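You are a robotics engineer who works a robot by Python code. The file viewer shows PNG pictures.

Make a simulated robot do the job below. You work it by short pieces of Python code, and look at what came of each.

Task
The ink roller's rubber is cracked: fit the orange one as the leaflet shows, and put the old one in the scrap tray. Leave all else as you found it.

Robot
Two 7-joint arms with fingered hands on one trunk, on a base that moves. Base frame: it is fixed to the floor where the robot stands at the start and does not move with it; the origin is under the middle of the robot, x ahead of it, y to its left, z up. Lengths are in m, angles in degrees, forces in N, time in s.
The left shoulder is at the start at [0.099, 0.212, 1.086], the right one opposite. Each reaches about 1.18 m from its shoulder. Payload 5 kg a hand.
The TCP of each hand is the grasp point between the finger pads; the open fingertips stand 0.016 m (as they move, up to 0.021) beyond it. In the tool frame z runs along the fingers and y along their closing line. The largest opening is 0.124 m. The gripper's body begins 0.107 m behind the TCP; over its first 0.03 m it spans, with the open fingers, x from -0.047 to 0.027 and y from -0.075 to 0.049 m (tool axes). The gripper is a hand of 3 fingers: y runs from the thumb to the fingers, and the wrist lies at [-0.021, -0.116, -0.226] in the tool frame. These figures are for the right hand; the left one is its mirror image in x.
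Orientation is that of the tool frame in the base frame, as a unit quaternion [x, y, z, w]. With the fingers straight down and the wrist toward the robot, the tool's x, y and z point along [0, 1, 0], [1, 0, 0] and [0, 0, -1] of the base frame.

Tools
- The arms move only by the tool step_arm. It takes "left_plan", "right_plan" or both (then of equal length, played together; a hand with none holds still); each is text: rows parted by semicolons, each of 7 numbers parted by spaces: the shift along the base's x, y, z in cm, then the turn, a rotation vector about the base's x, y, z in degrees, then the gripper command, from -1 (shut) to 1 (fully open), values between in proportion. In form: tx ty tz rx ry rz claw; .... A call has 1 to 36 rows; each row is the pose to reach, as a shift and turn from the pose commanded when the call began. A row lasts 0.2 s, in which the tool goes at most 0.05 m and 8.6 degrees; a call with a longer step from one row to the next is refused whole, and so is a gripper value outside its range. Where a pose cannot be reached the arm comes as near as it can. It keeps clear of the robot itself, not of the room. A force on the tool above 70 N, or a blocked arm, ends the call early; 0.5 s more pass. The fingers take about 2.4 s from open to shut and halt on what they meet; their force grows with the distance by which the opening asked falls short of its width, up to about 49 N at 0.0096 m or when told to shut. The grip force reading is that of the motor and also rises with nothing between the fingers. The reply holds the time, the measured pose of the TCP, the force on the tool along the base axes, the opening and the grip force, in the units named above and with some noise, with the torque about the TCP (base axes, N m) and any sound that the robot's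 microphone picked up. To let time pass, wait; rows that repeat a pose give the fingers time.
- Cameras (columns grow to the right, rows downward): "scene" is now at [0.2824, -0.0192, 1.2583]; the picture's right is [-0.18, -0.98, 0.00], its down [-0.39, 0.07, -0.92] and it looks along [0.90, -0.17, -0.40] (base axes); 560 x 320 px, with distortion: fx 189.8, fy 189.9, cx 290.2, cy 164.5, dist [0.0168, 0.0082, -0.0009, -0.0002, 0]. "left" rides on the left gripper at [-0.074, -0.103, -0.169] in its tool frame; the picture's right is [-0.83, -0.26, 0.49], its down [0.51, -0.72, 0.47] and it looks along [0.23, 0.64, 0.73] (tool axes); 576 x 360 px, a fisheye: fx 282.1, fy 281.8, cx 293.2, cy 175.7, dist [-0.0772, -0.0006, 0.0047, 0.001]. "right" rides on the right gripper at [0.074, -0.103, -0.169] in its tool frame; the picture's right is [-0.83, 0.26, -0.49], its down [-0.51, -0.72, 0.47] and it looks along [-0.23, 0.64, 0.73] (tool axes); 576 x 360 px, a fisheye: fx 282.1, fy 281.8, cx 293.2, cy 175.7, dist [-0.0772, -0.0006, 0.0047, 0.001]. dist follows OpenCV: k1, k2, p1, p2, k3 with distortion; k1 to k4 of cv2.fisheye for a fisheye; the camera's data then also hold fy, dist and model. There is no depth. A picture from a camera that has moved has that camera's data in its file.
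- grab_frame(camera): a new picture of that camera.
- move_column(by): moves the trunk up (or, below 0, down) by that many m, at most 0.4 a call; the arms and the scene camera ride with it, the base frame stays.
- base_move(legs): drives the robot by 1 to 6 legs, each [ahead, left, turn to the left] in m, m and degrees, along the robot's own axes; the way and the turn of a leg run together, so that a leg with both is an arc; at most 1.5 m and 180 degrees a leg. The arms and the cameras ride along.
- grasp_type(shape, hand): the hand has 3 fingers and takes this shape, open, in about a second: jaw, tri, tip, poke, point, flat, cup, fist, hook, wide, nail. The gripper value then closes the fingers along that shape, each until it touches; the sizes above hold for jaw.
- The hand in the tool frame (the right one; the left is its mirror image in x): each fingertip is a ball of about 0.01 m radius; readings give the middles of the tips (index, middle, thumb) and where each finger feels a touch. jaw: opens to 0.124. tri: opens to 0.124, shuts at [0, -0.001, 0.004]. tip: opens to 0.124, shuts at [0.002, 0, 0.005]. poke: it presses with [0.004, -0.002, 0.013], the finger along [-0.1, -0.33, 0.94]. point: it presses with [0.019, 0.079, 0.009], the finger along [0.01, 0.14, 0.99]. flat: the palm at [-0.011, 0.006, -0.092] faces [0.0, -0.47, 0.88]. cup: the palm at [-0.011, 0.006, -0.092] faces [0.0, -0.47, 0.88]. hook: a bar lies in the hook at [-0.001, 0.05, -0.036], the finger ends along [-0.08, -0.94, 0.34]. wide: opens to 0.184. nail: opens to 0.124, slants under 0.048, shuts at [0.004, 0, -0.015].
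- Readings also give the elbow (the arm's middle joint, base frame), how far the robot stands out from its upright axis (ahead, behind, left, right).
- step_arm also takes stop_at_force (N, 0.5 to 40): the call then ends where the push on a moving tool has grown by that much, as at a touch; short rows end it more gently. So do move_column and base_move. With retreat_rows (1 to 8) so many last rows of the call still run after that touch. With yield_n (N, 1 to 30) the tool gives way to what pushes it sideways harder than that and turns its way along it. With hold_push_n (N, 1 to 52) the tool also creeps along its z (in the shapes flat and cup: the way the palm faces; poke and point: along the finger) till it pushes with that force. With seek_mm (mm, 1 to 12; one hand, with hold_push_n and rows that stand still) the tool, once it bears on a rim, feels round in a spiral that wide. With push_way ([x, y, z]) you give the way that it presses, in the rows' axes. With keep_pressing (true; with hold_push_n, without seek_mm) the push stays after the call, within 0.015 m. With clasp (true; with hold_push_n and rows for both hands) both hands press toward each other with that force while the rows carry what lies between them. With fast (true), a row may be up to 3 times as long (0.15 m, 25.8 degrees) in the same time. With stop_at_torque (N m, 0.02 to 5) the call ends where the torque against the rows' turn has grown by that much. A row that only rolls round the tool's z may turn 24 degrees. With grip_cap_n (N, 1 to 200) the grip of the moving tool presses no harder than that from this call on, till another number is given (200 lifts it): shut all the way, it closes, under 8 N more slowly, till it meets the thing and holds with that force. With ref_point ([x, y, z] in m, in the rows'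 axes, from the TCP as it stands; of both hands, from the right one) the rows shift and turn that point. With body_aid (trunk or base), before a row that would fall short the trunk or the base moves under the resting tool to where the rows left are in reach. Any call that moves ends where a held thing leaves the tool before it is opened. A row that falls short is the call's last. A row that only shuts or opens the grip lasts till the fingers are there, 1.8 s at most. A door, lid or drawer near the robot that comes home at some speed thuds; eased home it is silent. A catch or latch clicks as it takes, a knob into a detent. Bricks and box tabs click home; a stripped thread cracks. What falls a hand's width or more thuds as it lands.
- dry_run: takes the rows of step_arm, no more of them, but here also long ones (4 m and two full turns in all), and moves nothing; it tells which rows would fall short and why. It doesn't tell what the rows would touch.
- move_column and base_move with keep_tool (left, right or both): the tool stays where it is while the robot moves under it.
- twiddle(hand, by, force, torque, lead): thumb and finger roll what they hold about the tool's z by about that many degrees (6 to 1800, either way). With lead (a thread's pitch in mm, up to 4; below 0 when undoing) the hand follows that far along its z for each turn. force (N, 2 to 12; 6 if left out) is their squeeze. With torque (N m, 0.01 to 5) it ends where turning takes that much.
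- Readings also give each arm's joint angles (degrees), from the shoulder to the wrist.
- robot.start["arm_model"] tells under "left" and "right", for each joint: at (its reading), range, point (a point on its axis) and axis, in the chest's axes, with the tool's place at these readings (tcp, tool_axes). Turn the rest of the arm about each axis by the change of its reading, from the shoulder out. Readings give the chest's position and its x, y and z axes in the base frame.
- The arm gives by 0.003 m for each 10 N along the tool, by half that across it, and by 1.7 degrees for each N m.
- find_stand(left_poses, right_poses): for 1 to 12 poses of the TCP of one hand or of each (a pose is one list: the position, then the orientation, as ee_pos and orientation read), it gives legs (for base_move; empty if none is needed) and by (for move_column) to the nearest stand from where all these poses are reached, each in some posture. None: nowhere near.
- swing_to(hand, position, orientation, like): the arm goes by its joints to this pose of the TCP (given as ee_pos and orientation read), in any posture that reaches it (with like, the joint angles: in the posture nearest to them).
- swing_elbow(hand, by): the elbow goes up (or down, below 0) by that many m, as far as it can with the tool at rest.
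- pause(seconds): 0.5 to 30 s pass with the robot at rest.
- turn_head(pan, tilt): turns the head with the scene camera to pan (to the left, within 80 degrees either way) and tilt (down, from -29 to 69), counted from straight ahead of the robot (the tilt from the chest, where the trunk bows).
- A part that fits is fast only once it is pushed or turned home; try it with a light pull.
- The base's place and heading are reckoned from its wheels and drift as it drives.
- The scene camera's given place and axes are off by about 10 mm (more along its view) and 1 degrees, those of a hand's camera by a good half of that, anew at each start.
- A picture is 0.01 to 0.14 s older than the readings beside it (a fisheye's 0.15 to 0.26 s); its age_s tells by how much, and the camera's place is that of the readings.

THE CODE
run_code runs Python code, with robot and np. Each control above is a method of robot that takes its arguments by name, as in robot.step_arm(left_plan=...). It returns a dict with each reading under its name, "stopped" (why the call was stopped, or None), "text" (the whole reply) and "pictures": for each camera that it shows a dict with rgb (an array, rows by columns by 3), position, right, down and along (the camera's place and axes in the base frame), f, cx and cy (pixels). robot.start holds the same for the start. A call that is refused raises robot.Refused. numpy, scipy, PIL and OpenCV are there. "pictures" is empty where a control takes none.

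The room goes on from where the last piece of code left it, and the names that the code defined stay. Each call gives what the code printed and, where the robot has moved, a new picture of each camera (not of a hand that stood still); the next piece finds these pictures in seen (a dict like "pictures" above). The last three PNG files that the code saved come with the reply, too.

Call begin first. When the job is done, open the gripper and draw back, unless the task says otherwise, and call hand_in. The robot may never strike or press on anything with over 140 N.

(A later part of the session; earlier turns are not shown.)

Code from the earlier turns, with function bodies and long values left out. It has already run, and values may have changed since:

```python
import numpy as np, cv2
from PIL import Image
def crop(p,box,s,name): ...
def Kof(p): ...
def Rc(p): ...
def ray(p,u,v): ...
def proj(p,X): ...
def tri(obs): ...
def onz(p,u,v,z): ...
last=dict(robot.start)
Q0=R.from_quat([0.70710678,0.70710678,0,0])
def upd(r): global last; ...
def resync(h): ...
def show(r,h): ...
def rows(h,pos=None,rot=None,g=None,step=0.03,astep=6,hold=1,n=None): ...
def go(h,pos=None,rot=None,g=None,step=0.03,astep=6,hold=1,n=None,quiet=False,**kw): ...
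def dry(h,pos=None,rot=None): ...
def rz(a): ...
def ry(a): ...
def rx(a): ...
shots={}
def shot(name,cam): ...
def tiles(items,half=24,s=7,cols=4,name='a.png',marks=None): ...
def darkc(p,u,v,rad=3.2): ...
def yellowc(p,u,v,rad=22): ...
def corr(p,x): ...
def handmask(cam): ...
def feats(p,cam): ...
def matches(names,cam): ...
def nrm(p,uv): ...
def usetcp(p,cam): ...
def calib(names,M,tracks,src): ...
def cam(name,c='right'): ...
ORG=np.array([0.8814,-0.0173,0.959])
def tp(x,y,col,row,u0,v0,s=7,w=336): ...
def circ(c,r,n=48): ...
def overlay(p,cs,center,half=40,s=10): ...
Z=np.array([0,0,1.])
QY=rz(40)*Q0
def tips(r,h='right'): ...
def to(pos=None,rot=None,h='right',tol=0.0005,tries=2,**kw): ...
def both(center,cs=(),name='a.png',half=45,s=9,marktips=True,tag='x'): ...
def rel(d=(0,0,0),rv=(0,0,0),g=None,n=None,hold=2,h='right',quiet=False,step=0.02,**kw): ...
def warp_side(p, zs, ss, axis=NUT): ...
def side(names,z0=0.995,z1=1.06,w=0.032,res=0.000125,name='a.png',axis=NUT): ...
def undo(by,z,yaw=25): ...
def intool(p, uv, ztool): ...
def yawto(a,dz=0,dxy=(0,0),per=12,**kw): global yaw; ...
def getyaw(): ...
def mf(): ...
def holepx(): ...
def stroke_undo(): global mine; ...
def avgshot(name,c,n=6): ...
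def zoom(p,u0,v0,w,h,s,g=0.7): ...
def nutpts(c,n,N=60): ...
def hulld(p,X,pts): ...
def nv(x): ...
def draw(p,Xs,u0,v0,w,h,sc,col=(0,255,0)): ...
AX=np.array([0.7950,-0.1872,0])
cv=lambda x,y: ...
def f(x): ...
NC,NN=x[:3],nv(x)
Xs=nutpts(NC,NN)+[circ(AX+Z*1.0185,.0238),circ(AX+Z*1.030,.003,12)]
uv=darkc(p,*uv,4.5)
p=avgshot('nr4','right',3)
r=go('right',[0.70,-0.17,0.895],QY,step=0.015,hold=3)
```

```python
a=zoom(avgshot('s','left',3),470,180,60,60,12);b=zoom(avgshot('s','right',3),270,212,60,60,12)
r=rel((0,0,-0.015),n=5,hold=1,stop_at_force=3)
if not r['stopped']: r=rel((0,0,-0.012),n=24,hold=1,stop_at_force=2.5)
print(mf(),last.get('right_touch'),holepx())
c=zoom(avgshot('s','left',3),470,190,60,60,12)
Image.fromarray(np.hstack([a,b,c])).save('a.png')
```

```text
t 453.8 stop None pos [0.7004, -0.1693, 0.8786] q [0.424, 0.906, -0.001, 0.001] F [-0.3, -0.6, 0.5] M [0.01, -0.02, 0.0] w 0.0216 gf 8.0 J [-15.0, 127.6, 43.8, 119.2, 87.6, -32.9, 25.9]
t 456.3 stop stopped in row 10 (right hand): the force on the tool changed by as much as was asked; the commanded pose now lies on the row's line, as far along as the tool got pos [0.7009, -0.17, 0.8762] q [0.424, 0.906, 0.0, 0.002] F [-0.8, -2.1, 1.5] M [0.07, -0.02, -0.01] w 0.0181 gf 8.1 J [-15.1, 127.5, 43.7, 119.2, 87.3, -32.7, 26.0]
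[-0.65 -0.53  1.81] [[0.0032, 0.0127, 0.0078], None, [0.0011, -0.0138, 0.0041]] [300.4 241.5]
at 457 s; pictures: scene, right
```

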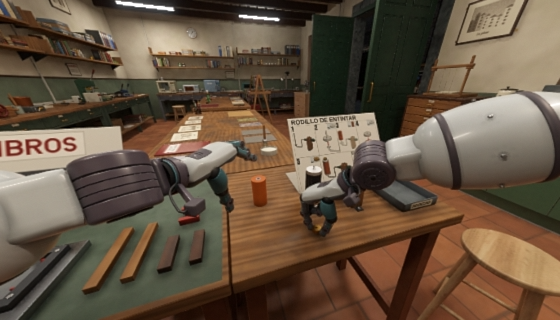

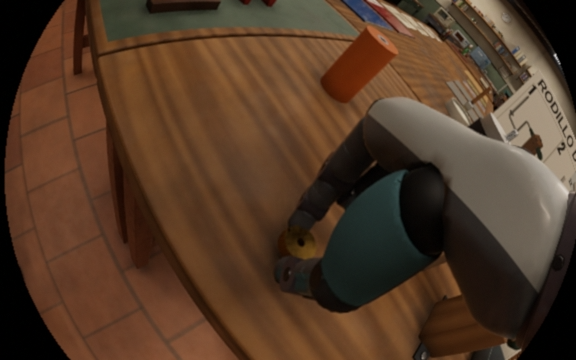

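View /workdir/runs/start0/a.png

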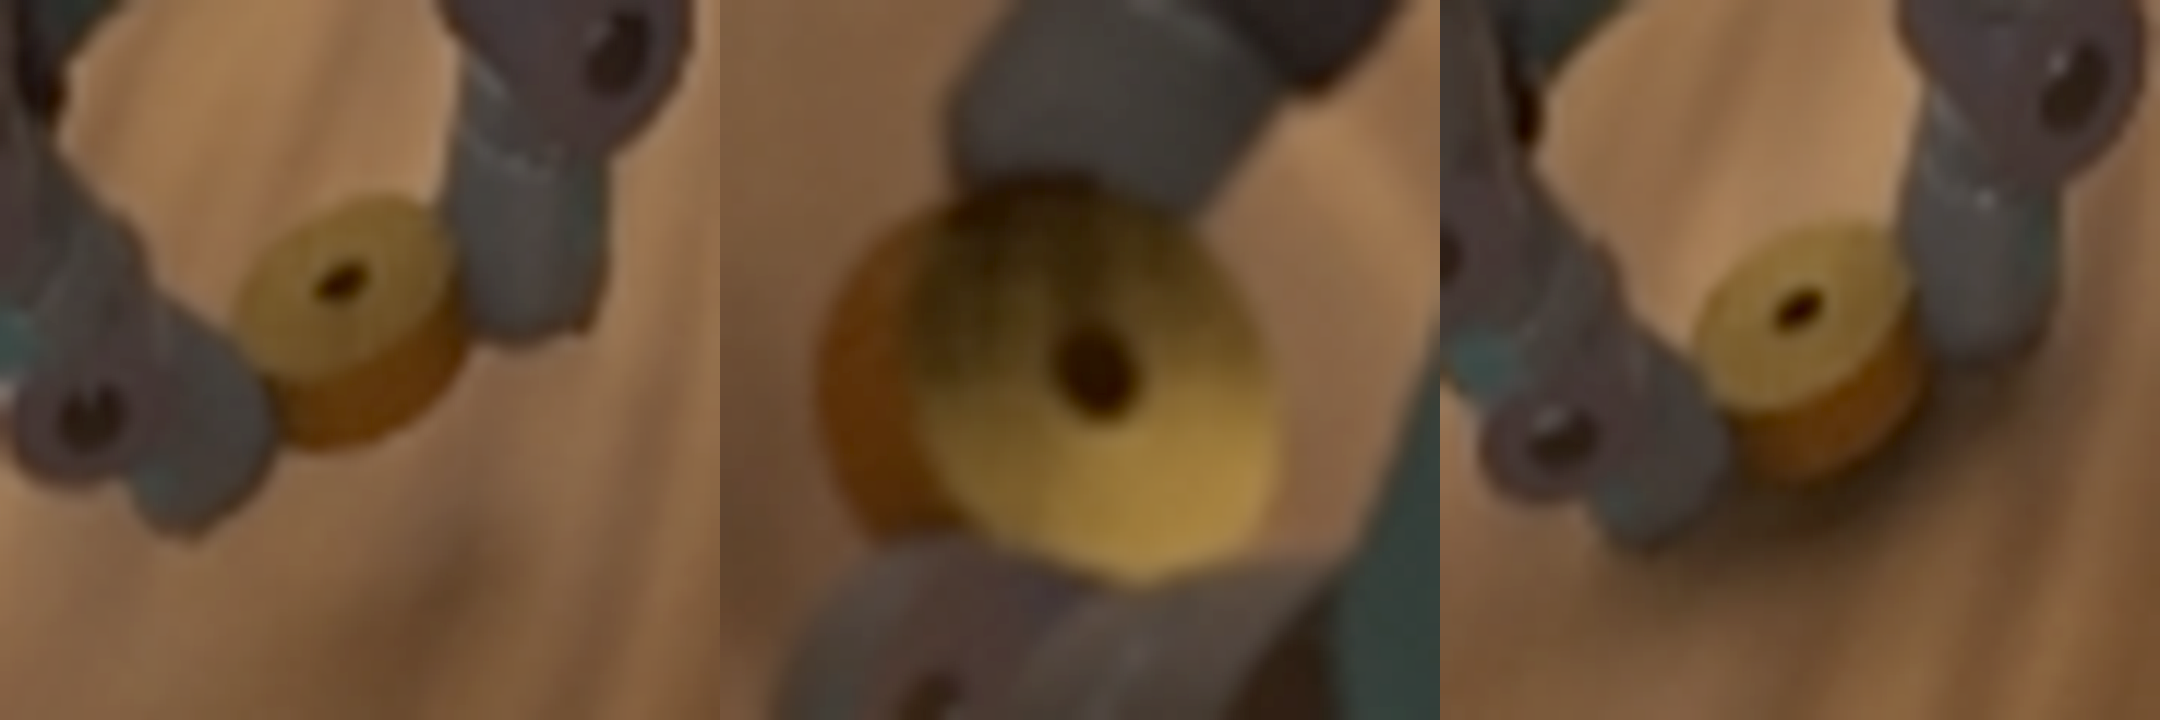

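```python
r=rel((0,0,0.02),n=6,hold=2);print(holepx(),r['right_touch'])
resync('left')
for yw in(-40,-15):
  for pos in([0.795,-0.187,0.98],[0.795,-0.187,1.14],[0.881,-0.017,0.93],[0.73,-0.04,0.93]):
    plan,*_=rows('left',pos,rz(yw)*Q0,hold=0);print(yw,pos,robot.dry_run(left_plan=plan)['text'].split('\n')[0])
```

```text
t 458.6 stop None pos [0.7012, -0.1689, 0.8967] q [0.424, 0.906, -0.001, 0.001] F [0.0, -0.6, 0.3] M [-0.04, 0.01, -0.02] w 0.0195 gf 8.3 J [-13.6, 127.6, 44.5, 118.9, 90.4, -34.1, 24.2]
[300.4 241.5] [[0.002, 0.0113, 0.005], None, [0.0001, -0.0132, 0.0041]]
-40 [0.795, -0.187, 0.98] every row is in reach
-40 [0.795, -0.187, 1.14] every row is in reach
-40 [0.881, -0.017, 0.93] every row is in reach
-40 [0.73, -0.04, 0.93] every row is in reach
-15 [0.795, -0.187, 0.98] every row is in reach
-15 [0.795, -0.187, 1.14] every row is in reach
-15 [0.881, -0.017, 0.93] every row is in reach
-15 [0.73, -0.04, 0.93] every row is in reach
at 459 s; pictures: scene, right
```

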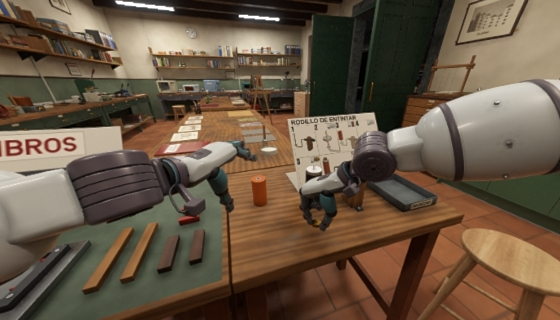

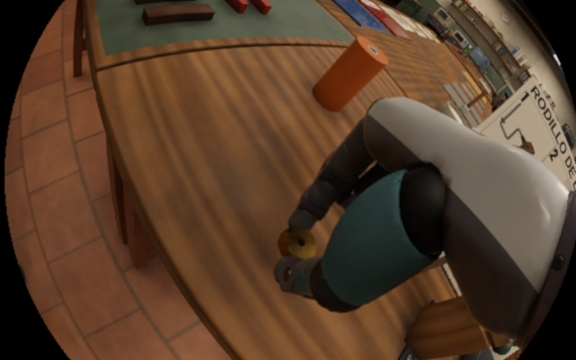

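```python
resync('right');r=go('right',[0.69,-0.25,1.04],QY,step=0.015,hold=0)
resync('right');r=go('right',[0.735,-0.355,1.045],rz(30)*ry(-40)*Q0,step=0.012,astep=4,hold=2);resync('right');print(holepx(),r['right_elbow'])
r=upd(robot.grasp_type(shape='tri',hand='left'));print(r['left_fingertips'],r['left_gripper_width'])
QL=rz(-30)*Q0
resync('left');r=go('left',[0.76,-0.03,1.11],rz(-30)*ry(-20)*Q0,step=0.02,hold=0,g=0.3);print(r['left_elbow'])
resync('left');r=go('left',[0.795,-0.187,1.10],QL,step=0.02,astep=4,hold=3);resync('left');print(r['left_elbow'],r['left_fingertips'])
```

```text
t 461.4 stop None pos [0.6897, -0.2518, 1.0413] q [0.421, 0.907, 0.002, 0.002] F [0.3, 0.4, -0.5] M [0.01, 0.0, -0.02] w 0.0195 gf 7.4 J [-1.7, 117.9, 49.2, 114.3, 110.3, -50.7, 4.0]
t 464.2 stop None pos [0.7341, -0.3555, 1.0423] q [0.47, 0.814, 0.295, 0.17] F [-0.5, 0.5, -1.2] M [-0.01, -0.02, -0.02] w 0.0196 gf 8.3 J [-2.9, 92.6, 45.0, 119.5, 90.2, -17.5, 4.6]
[300.3 241.4] [0.1474, -0.6898, 1.1079]
[[-0.0115, 0.0704, 0.0035], [0.0129, 0.0721, 0.0047], [0.0003, -0.072, 0.0027]] 0.1223
t 466.9 stop None pos [0.7602, -0.0319, 1.1094] q [0.853, 0.492, 0.087, 0.15] F [-0.9, -0.3, 0.2] M [-0.07, -0.02, -0.01] w 0.0815 gf 0.0 J [138.5, 39.6, -79.4, 113.8, 63.6, -64.0, 52.4]
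[0.4802, 0.4886, 1.1755]
t 469.4 stop None pos [0.7948, -0.1882, 1.1019] q [0.866, 0.501, 0.0, 0.001] F [0.3, 0.2, 0.3] M [-0.02, 0.02, 0.02] w 0.0815 gf 0.1 J [142.2, 13.9, -82.1, 85.2, 79.1, -75.6, 44.5]
[0.5514, 0.2898, 1.2193] [[-0.012, 0.0495, 0.0048], [0.0118, 0.05, 0.0054], [-0.0003, -0.0509, 0.004]]
at 469 s; pictures: scene, right, left
```

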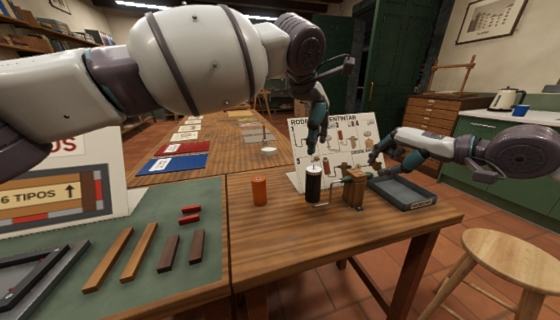

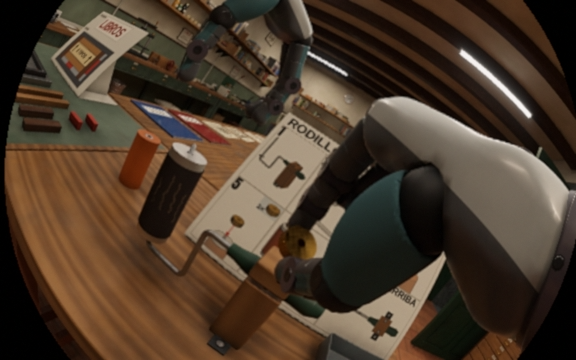

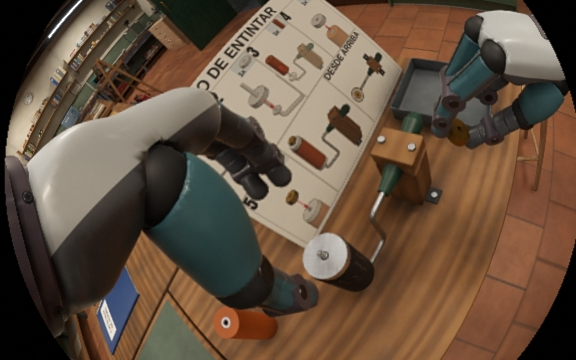

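```python
def L(d=(0,0,0),rv=(0,0,0),**kw): return rel(d,rv,h='left',**kw)
def lmf():
    r=upd(robot.pause(seconds=0.6));return np.array(r['left_mean force'])
upd(robot.pause(seconds=.5));avgshot('w0l','left',3);avgshot('w0r','right',3)
pos=np.array(last['left_ee_pos'])
r=L(np.array([0.7945,-0.187,1.03])-pos,hold=1,step=0.015)
r=L((0,0,-0.044),hold=3,step=0.008,stop_at_force=4)
upd(robot.pause(seconds=.5));avgshot('w1l','left',3);avgshot('w1r','right',3)
ROL=[circ(AX+Z*1.0185,.0238),circ(AX+Z*1.030,.0025,12),circ(AX+Z*0.9087,.025)]
T=[t[None] for t in tips(last,'left')]
def view(name,c,center,Xs=(),half=45,s=9):
    p=cam(name,c);u,v=proj(p,center)[0];return draw(p,Xs,int(u)-half,int(v)-half,2*half,2*half,s)
Image.fromarray(np.hstack([view('w0l','left',AX+Z*1.0,ROL,55,8),view('w0r','right',AX+Z*0.97,ROL,55,8)])).save('a.png')
Image.fromarray(np.hstack([view('w1l','left',AX+Z*1.0,ROL+T,70,6),view('w1r','right',AX+Z*0.98,ROL+T,70,6)])).save('b.png')
```

```text
t 471.8 stop None pos [0.7957, -0.185, 1.0287] q [0.866, 0.501, 0.001, 0.002] F [-0.7, 0.7, 0.4] M [0.01, 0.0, 0.03] w 0.0816 gf 0.0 J [138.7, 15.5, -86.2, 89.3, 75.2, -71.1, 47.9]
t 474.3 stop None pos [0.7944, -0.185, 0.9852] q [0.866, 0.501, 0.001, 0.002] F [-0.9, 0.6, 0.5] M [0.03, 0.0, 0.02] w 0.0816 gf 0.1 J [135.6, 16.0, -87.3, 91.1, 71.7, -69.6, 49.7]
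at 475 s; pictures: scene, left, a.png, b.png
```

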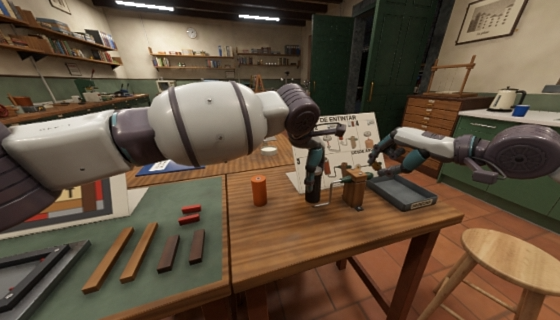

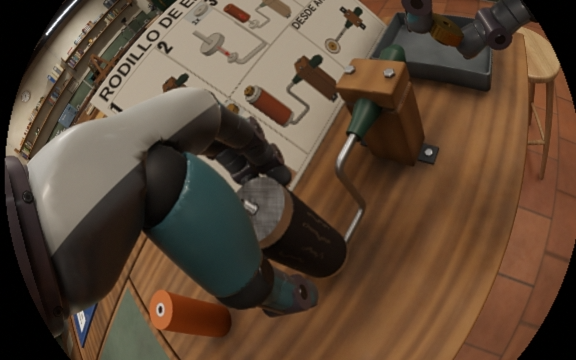

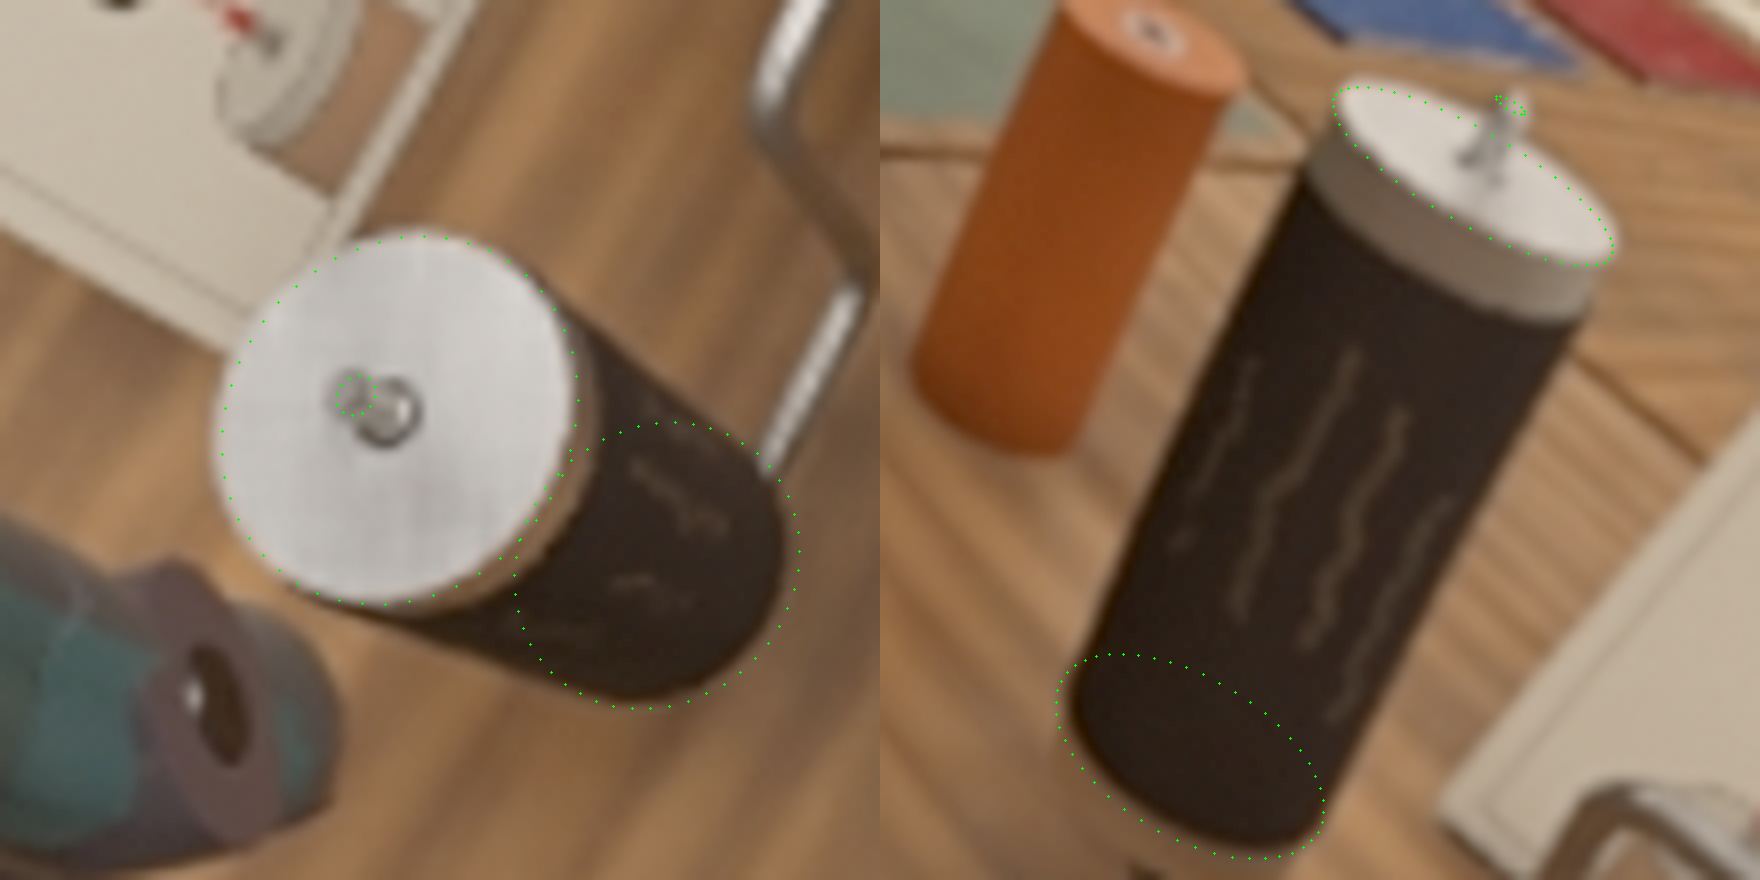

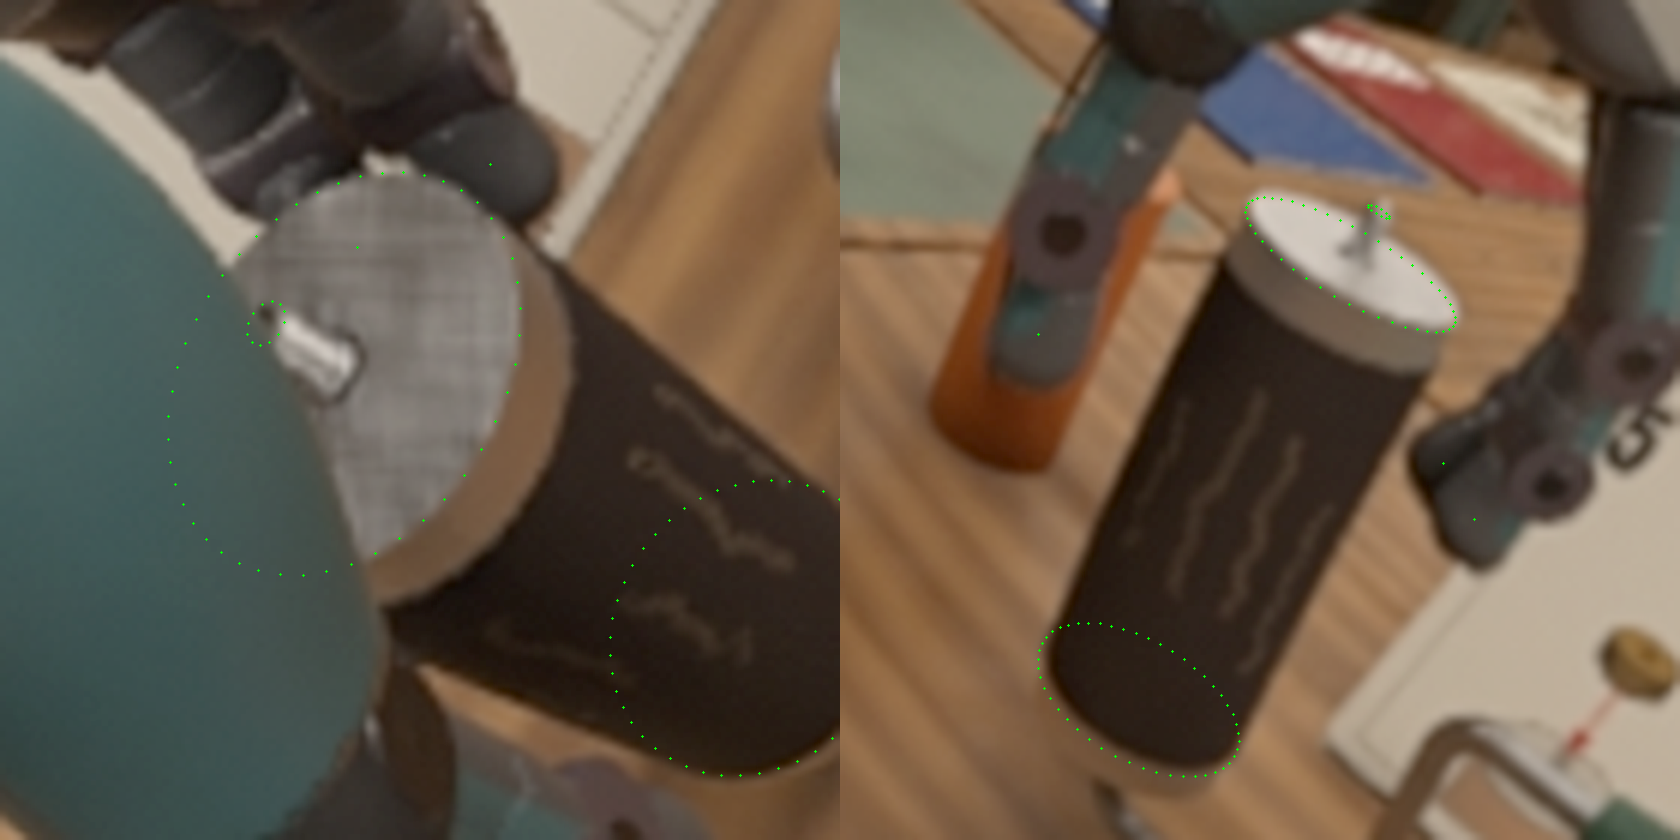

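```python
r=L((0,-0.0012,0),hold=2)
r=L(g=-1,hold=8,grip_cap_n=14);print(r.get('left_touch'),r['left_fingertips'],lmf(),last['left_moment'])
G_OLD=np.array(last['left_ee_pos'])
r=L((0,0,0.012),n=6,hold=2,stop_at_force=6);print(r.get('left_touch'),lmf(),last['left_moment'])
avgshot('w1l','left',3);avgshot('w1r','right',3)
Image.fromarray(np.hstack([view('w1l','left',AX+Z*1.0,[],70,6),view('w1r','right',AX+Z*0.97,ROL,70,6)])).save('b.png')
```

```text
t 475.5 stop None pos [0.7956, -0.1861, 0.9846] q [0.866, 0.501, 0.0, 0.001] F [-0.2, 0.0, -0.2] M [0.0, 0.0, -0.03] w 0.0816 gf 0.1 J [135.6, 15.8, -87.3, 90.8, 71.7, -69.6, 49.6]
t 479.3 stop None pos [0.7955, -0.1858, 0.9841] q [0.866, 0.501, 0.0, 0.001] F [1.4, 1.0, 1.2] M [0.01, 0.01, 0.05] w 0.0407 gf 13.6 J [135.6, 15.8, -87.3, 90.9, 71.6, -69.6, 49.7]
[[-0.0113, 0.022, 0.0042], [0.0079, 0.0229, 0.0053], [0.0003, -0.0244, 0.0025]] [[-0.0133, 0.0291, 0.0052], [0.0131, 0.0283, 0.0045], [-0.0003, -0.032, 0.0028]] [1.95 0.21 0.09] [0.01, 0.0, -0.01]
t 481.9 stop None pos [0.7962, -0.1864, 0.9953] q [0.866, 0.501, 0.0, 0.001] F [1.5, 1.2, -1.9] M [-0.03, 0.0, 0.03] w 0.0387 gf 13.5 J [136.1, 15.6, -86.6, 90.4, 72.4, -70.3, 49.1]
[[-0.012, 0.0226, 0.0057], [0.0064, 0.0227, 0.0052], [0.0003, -0.0236, 0.0042]] [ 0.47  0.22 -2.64] [0.0, -0.03, 0.03]
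at 482 s; pictures: scene, left, b.png
```

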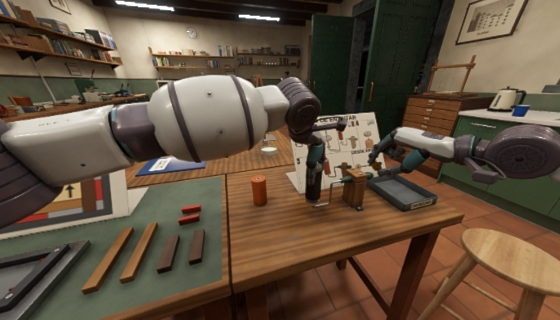

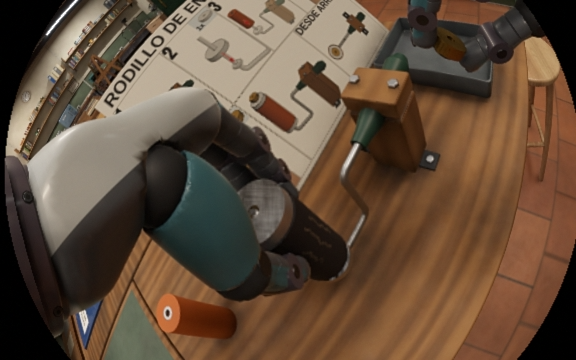

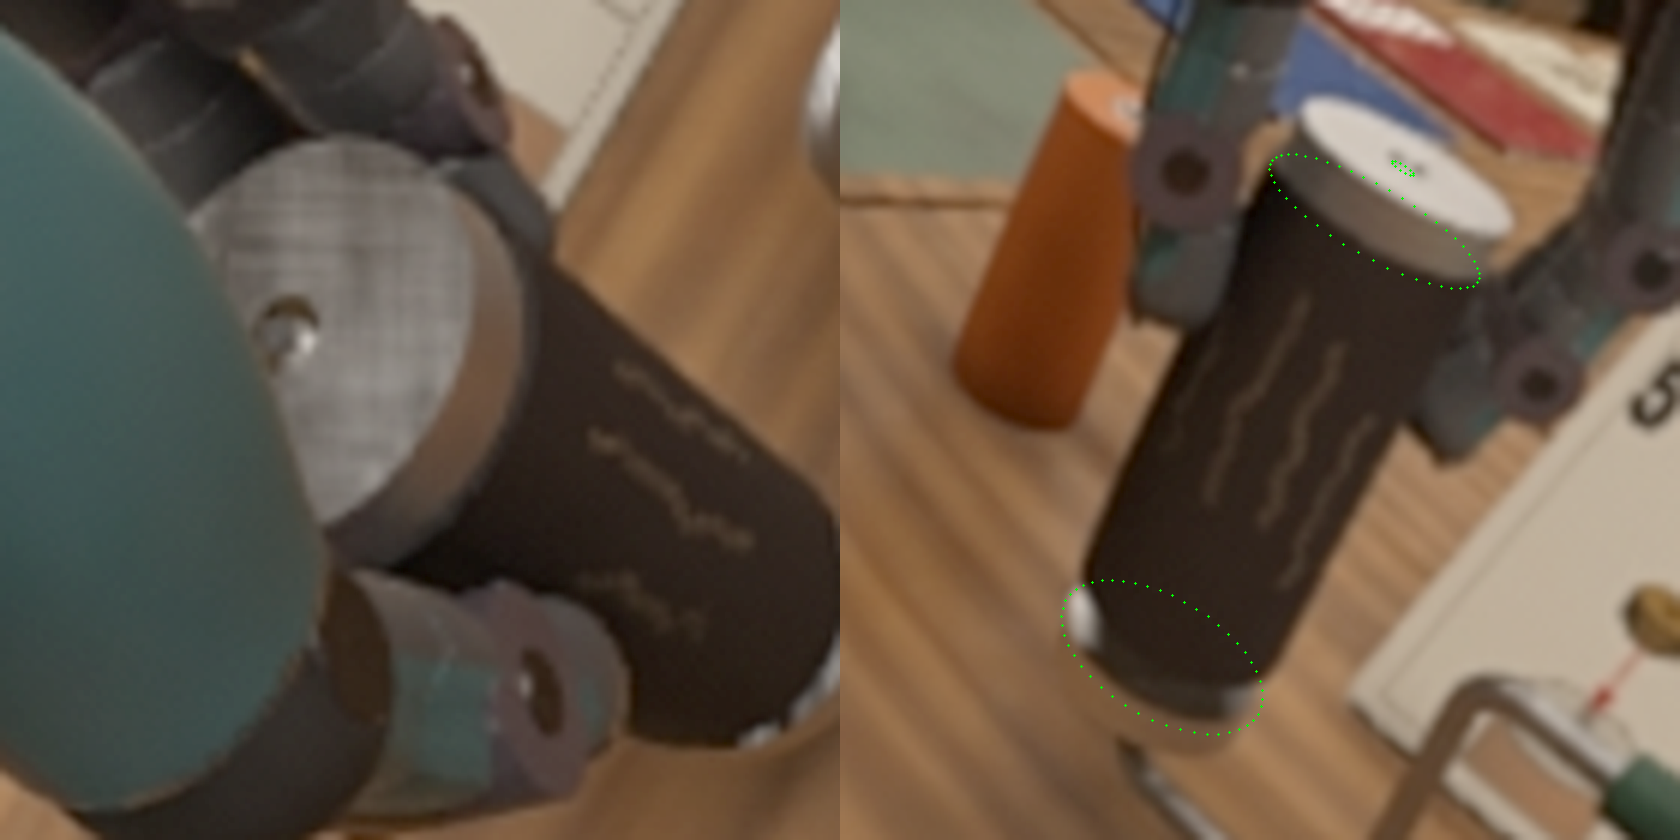

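```python
fr=[]
for i in range(4):
    r=L((0,0,0.0315),n=6,hold=1,stop_at_force=6,quiet=True);print(r['stopped'],r['left_ee_pos'],lmf(),last['left_moment'],last['left_gripper_width'])
    shot('w2r','right');fr.append(zoom(shots['w2r'],130,30,130,230,3))
    if r['stopped']: break
Image.fromarray(np.hstack(fr)).save('b.png')
```

```text
None [0.7956, -0.1868, 1.027] [ 2.09  0.28 -3.35] [-0.02, -0.01, 0.01] 0.038
None [0.796, -0.1871, 1.0588] [ 1.49  0.36 -3.64] [-0.02, -0.06, -0.02] 0.038
None [0.7962, -0.1867, 1.0907] [ 0.54 -0.25 -2.05] [-0.02, 0.0, -0.01] 0.038
None [0.793, -0.1861, 1.1237] [-0.01  0.15 -3.08] [0.01, 0.0, 0.01] 0.038
at 492 s; pictures: scene, left, b.png
```

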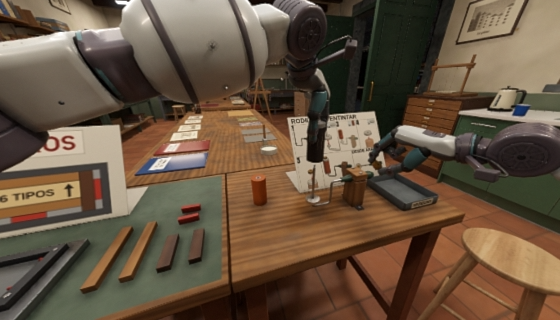

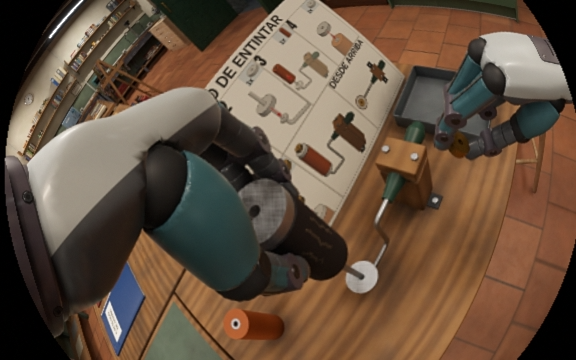

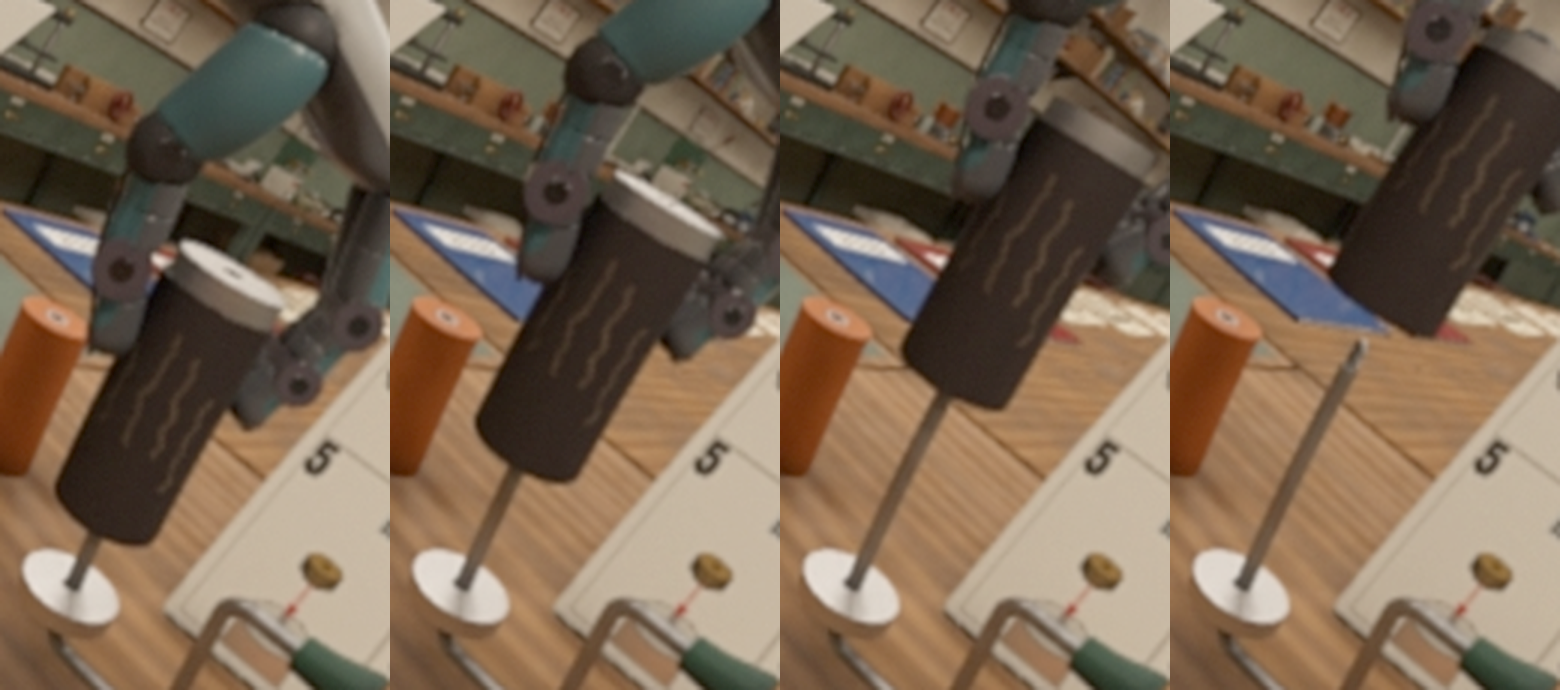

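```python
avgshot('ref_r','right',4);avgshot('ref_l','left',4)
r=L((0,0,0.012),hold=0,quiet=True)
pos=np.array(last['left_ee_pos'])
r=L(np.array([0.73,-0.05,pos[2]])-pos,step=0.012,hold=0)
r=L((0,0,0.952-pos[2]),step=0.015,hold=2);print(lmf())
r=L((0,0,-0.022),n=22,hold=1,stop_at_force=3.5);print(lmf(),last['left_moment'])
```

```text
t 495.7 stop None pos [0.733, -0.0486, 1.1333] q [0.866, 0.5, -0.002, 0.0] F [0.6, 0.0, -2.1] M [0.04, -0.04, 0.03] w 0.0388 gf 13.9 J [144.1, 30.6, -78.1, 101.7, 84.2, -80.1, 44.3]
t 498.9 stop None pos [0.731, -0.0498, 0.9517] q [0.866, 0.501, 0.001, 0.002] F [0.7, -0.2, -3.3] M [0.0, -0.02, -0.01] w 0.0388 gf 13.6 J [133.0, 33.9, -86.0, 111.2, 69.5, -70.7, 51.6]
[-0.11 -0.18 -3.2 ]
t 504.2 stop stopped in row 21 (left hand): the force on the tool changed by as much as was asked; the commanded pose now lies on the row's line, as far along as the tool got pos [0.7316, -0.0499, 0.935] q [0.866, 0.501, 0.001, 0.001] F [-0.3, -1.1, -2.4] M [0.04, 0.0, 0.03] w 0.0384 gf 14.0 J [132.6, 34.1, -87.7, 111.7, 68.3, -69.2, 52.5]
[-0.21 -0.14 -1.28] [0.01, 0.01, 0.04]
at 505 s; pictures: scene, left
```

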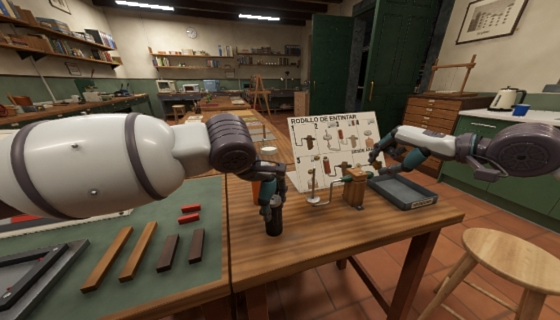

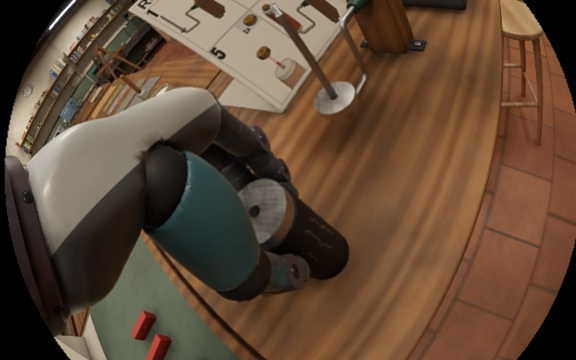

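```python
r=L((0,0,-0.0012),n=2,hold=2);print(lmf())
P_OLD=np.array(last['left_ee_pos'])
r=L(g=-0.1,hold=3);r=L(g=0.3,hold=3)
r=L((0,0,0.085),step=0.012,hold=3);upd(robot.pause(seconds=.4));avgshot('old_l','left',3)
pos=np.array(last['left_ee_pos'])
r=L(np.array([0.8814,-0.0173,1.02])-pos,step=0.015,hold=3);upd(robot.pause(seconds=.4));p=avgshot('org_l','left',3)
ORGM=[circ(ORG,.025),circ(ORG,.003,12),circ(ORG-Z*.098,.025)]
OLD=np.array([0.7312,-0.0499,0.969])
Image.fromarray(np.hstack([view('old_l','left',OLD,[circ(OLD,.0238),circ(OLD,.003,12)],55,8),view('org_l','left',ORG,ORGM,55,8)])).save('a.png')
pc=cam('org_l','left');uv=darkc(pc,*proj(pc,ORG)[0],4);print(uv,onz(pc,*uv,0.959))
```

```text
t 505.7 stop None pos [0.7304, -0.0506, 0.9353] q [0.866, 0.501, 0.001, 0.002] F [-0.6, 0.9, 1.8] M [0.01, 0.0, 0.0] w 0.0384 gf 13.9 J [132.5, 34.0, -87.6, 111.7, 68.2, -69.2, 52.5]
[-0.9   0.18  1.46]
t 509.1 stop None pos [0.7305, -0.0506, 0.9355] q [0.866, 0.501, 0.001, 0.002] F [0.0, -0.3, 0.0] M [0.03, 0.02, -0.03] w 0.0545 gf 0.0 J [132.5, 34.0, -87.6, 111.7, 68.2, -69.3, 52.5]
t 510.7 stop None pos [0.7305, -0.0505, 0.9355] q [0.866, 0.501, 0.001, 0.002] F [-0.3, 1.0, 0.0] M [-0.02, 0.02, 0.01] w 0.0791 gf 0.0 J [132.5, 34.0, -87.6, 111.7, 68.2, -69.3, 52.5]
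t 513.0 stop None pos [0.7314, -0.0512, 1.0185] q [0.866, 0.501, 0.001, 0.002] F [-1.4, 0.3, -0.5] M [0.0, 0.02, -0.01] w 0.0791 gf 0.1 J [137.3, 32.9, -83.3, 108.9, 75.2, -73.8, 49.5]
Traceback (most recent call last):
  File "code49", line 5, in <module>
    r=L((0,0,0.085),step=0.012,hold=3);upd(robot.pause(seconds=.4));avgshot('old_l','left',3)
                                           ~~~~~~~~~~~^^^^^^^^^^^^
Refused: 0.4 is not a number from 0.5 to 30
at 513 s; pictures: scene, left
```

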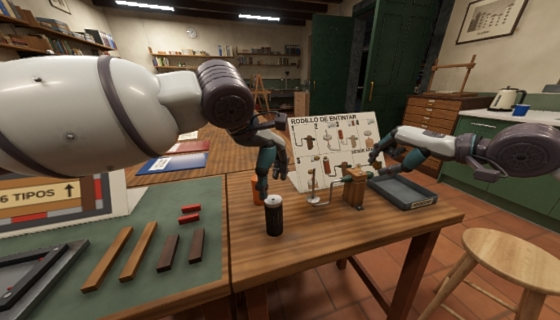

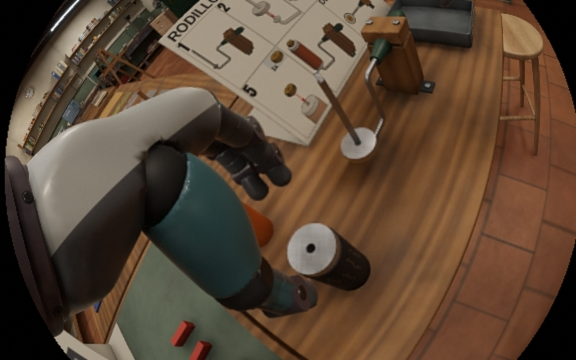

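```python
upd(robot.pause(seconds=.5));avgshot('old_l','left',3)
pos=np.array(last['left_ee_pos'])
r=L(np.array([0.8814,-0.0173,1.02])-pos,step=0.015,hold=3);upd(robot.pause(seconds=.5));p=avgshot('org_l','left',3)
ORGM=[circ(ORG,.025),circ(ORG,.003,12),circ(ORG-Z*.098,.025)]
OLD=np.array([0.7312,-0.0499,0.969])
Image.fromarray(np.hstack([view('old_l','left',OLD,[circ(OLD,.0238),circ(OLD,.003,12)],55,8),view('org_l','left',ORG,ORGM,55,8)])).save('a.png')
pc=cam('org_l','left');uv=darkc(pc,*proj(pc,ORG)[0],4);print(uv,onz(pc,*uv,0.959))
pc=cam('old_l','left');uv=darkc(pc,311,248,6);print(uv,onz(pc,*uv,0.969))
```

```text
t 516.4 stop None pos [0.8794, -0.0174, 1.0186] q [0.866, 0.501, 0.001, 0.002] F [1.4, 0.2, -0.3] M [0.02, -0.01, -0.02] w 0.0792 gf 0.0 J [134.9, 28.3, -83.1, 85.4, 78.9, -68.7, 29.9]
(np.float64(313.50249221183805), np.float64(248.8367601246106)) [ 0.8795 -0.0172  0.959 ]
(np.float64(310.4890245787603), np.float64(247.7889936620807)) [ 0.7274 -0.0519  0.969 ]
at 517 s; pictures: scene, left, a.png
```

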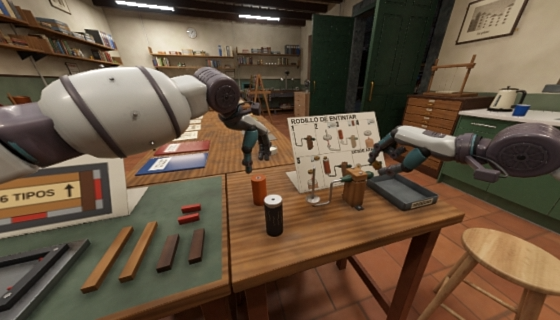

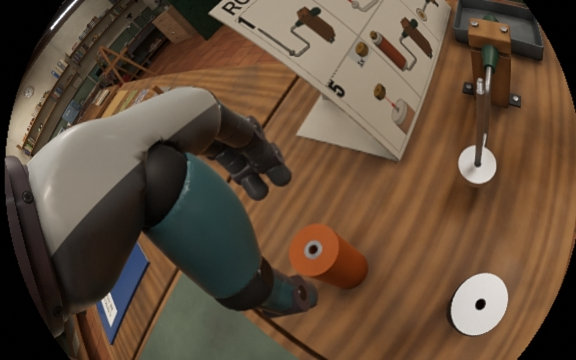

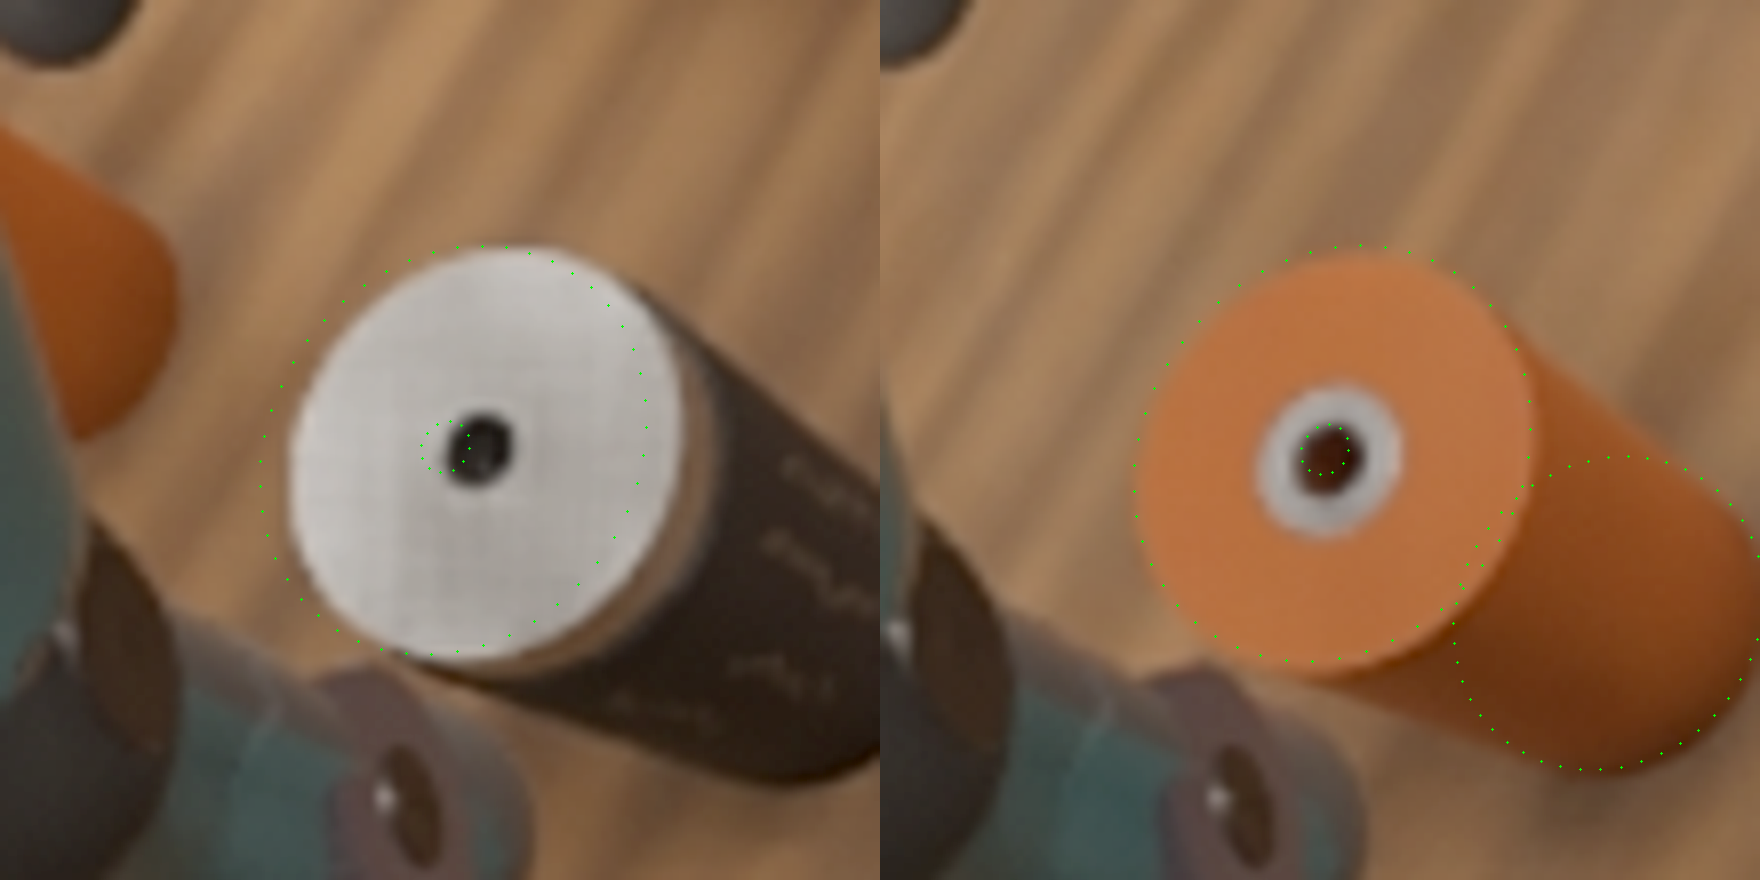

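```python
r=L((0.0018,0.0005,-0.04),step=0.012,hold=0)
r=L((0,0,-0.0445),step=0.008,hold=3,stop_at_force=4)
r=L(g=-0.1,hold=1)
r=L(g=-1,hold=8,grip_cap_n=16);print(r.get('left_touch'),lmf(),last['left_moment'])
avgshot('o1l','left',3)
r=L((0,0,0.02),n=5,hold=2);print(r.get('left_touch'),lmf(),last['left_moment'])
avgshot('o2l','left',3)
Image.fromarray(np.hstack([zoom(shots[n],220,160,140,130,6) for n in('o1l','o2l')])).save('a.png')
```

```text
t 518.1 stop None pos [0.882, -0.015, 0.9795] q [0.866, 0.501, 0.001, 0.002] F [0.8, -0.3, 0.4] M [0.02, 0.01, -0.01] w 0.0792 gf 0.1 J [133.1, 29.1, -84.8, 86.7, 77.1, -66.1, 30.9]
t 520.7 stop None pos [0.8822, -0.0184, 0.935] q [0.866, 0.501, 0.001, 0.002] F [-0.4, 0.3, 0.0] M [-0.04, 0.02, 0.01] w 0.0792 gf 0.0 J [129.6, 29.4, -86.0, 87.7, 73.8, -63.4, 32.2]
t 522.3 stop None pos [0.8823, -0.0184, 0.9351] q [0.866, 0.501, 0.001, 0.002] F [0.1, -0.3, -0.1] M [0.0, -0.01, 0.0] w 0.0558 gf 0.1 J [129.6, 29.4, -86.0, 87.7, 73.8, -63.4, 32.2]
t 525.0 stop None pos [0.8822, -0.0184, 0.9351] q [0.866, 0.501, 0.001, 0.002] F [-1.0, 0.7, 0.7] M [-0.06, -0.02, -0.01] w 0.038 gf 11.1 J [129.6, 29.4, -86.0, 87.8, 73.8, -63.4, 32.2]
[[-0.0104, 0.0208, 0.0045], [0.0092, 0.021, 0.0049], [-0.0015, -0.0236, 0.0034]] [-0.09 -0.1  -0.16] [0.01, -0.03, 0.0]
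t 527.1 stop None pos [0.8828, -0.0155, 0.9545] q [0.866, 0.501, 0.0, 0.001] F [-0.1, 0.0, -1.9] M [-0.01, -0.01, 0.03] w 0.0383 gf 15.7 J [130.6, 29.2, -84.9, 87.2, 74.9, -64.9, 31.5]
[[-0.0104, 0.0208, 0.005], [0.0096, 0.0213, 0.0037], [-0.0016, -0.0239, 0.0033]] [-0.46  0.11 -2.56] [-0.01, 0.01, -0.01]
at 528 s; pictures: scene, left, a.png
```

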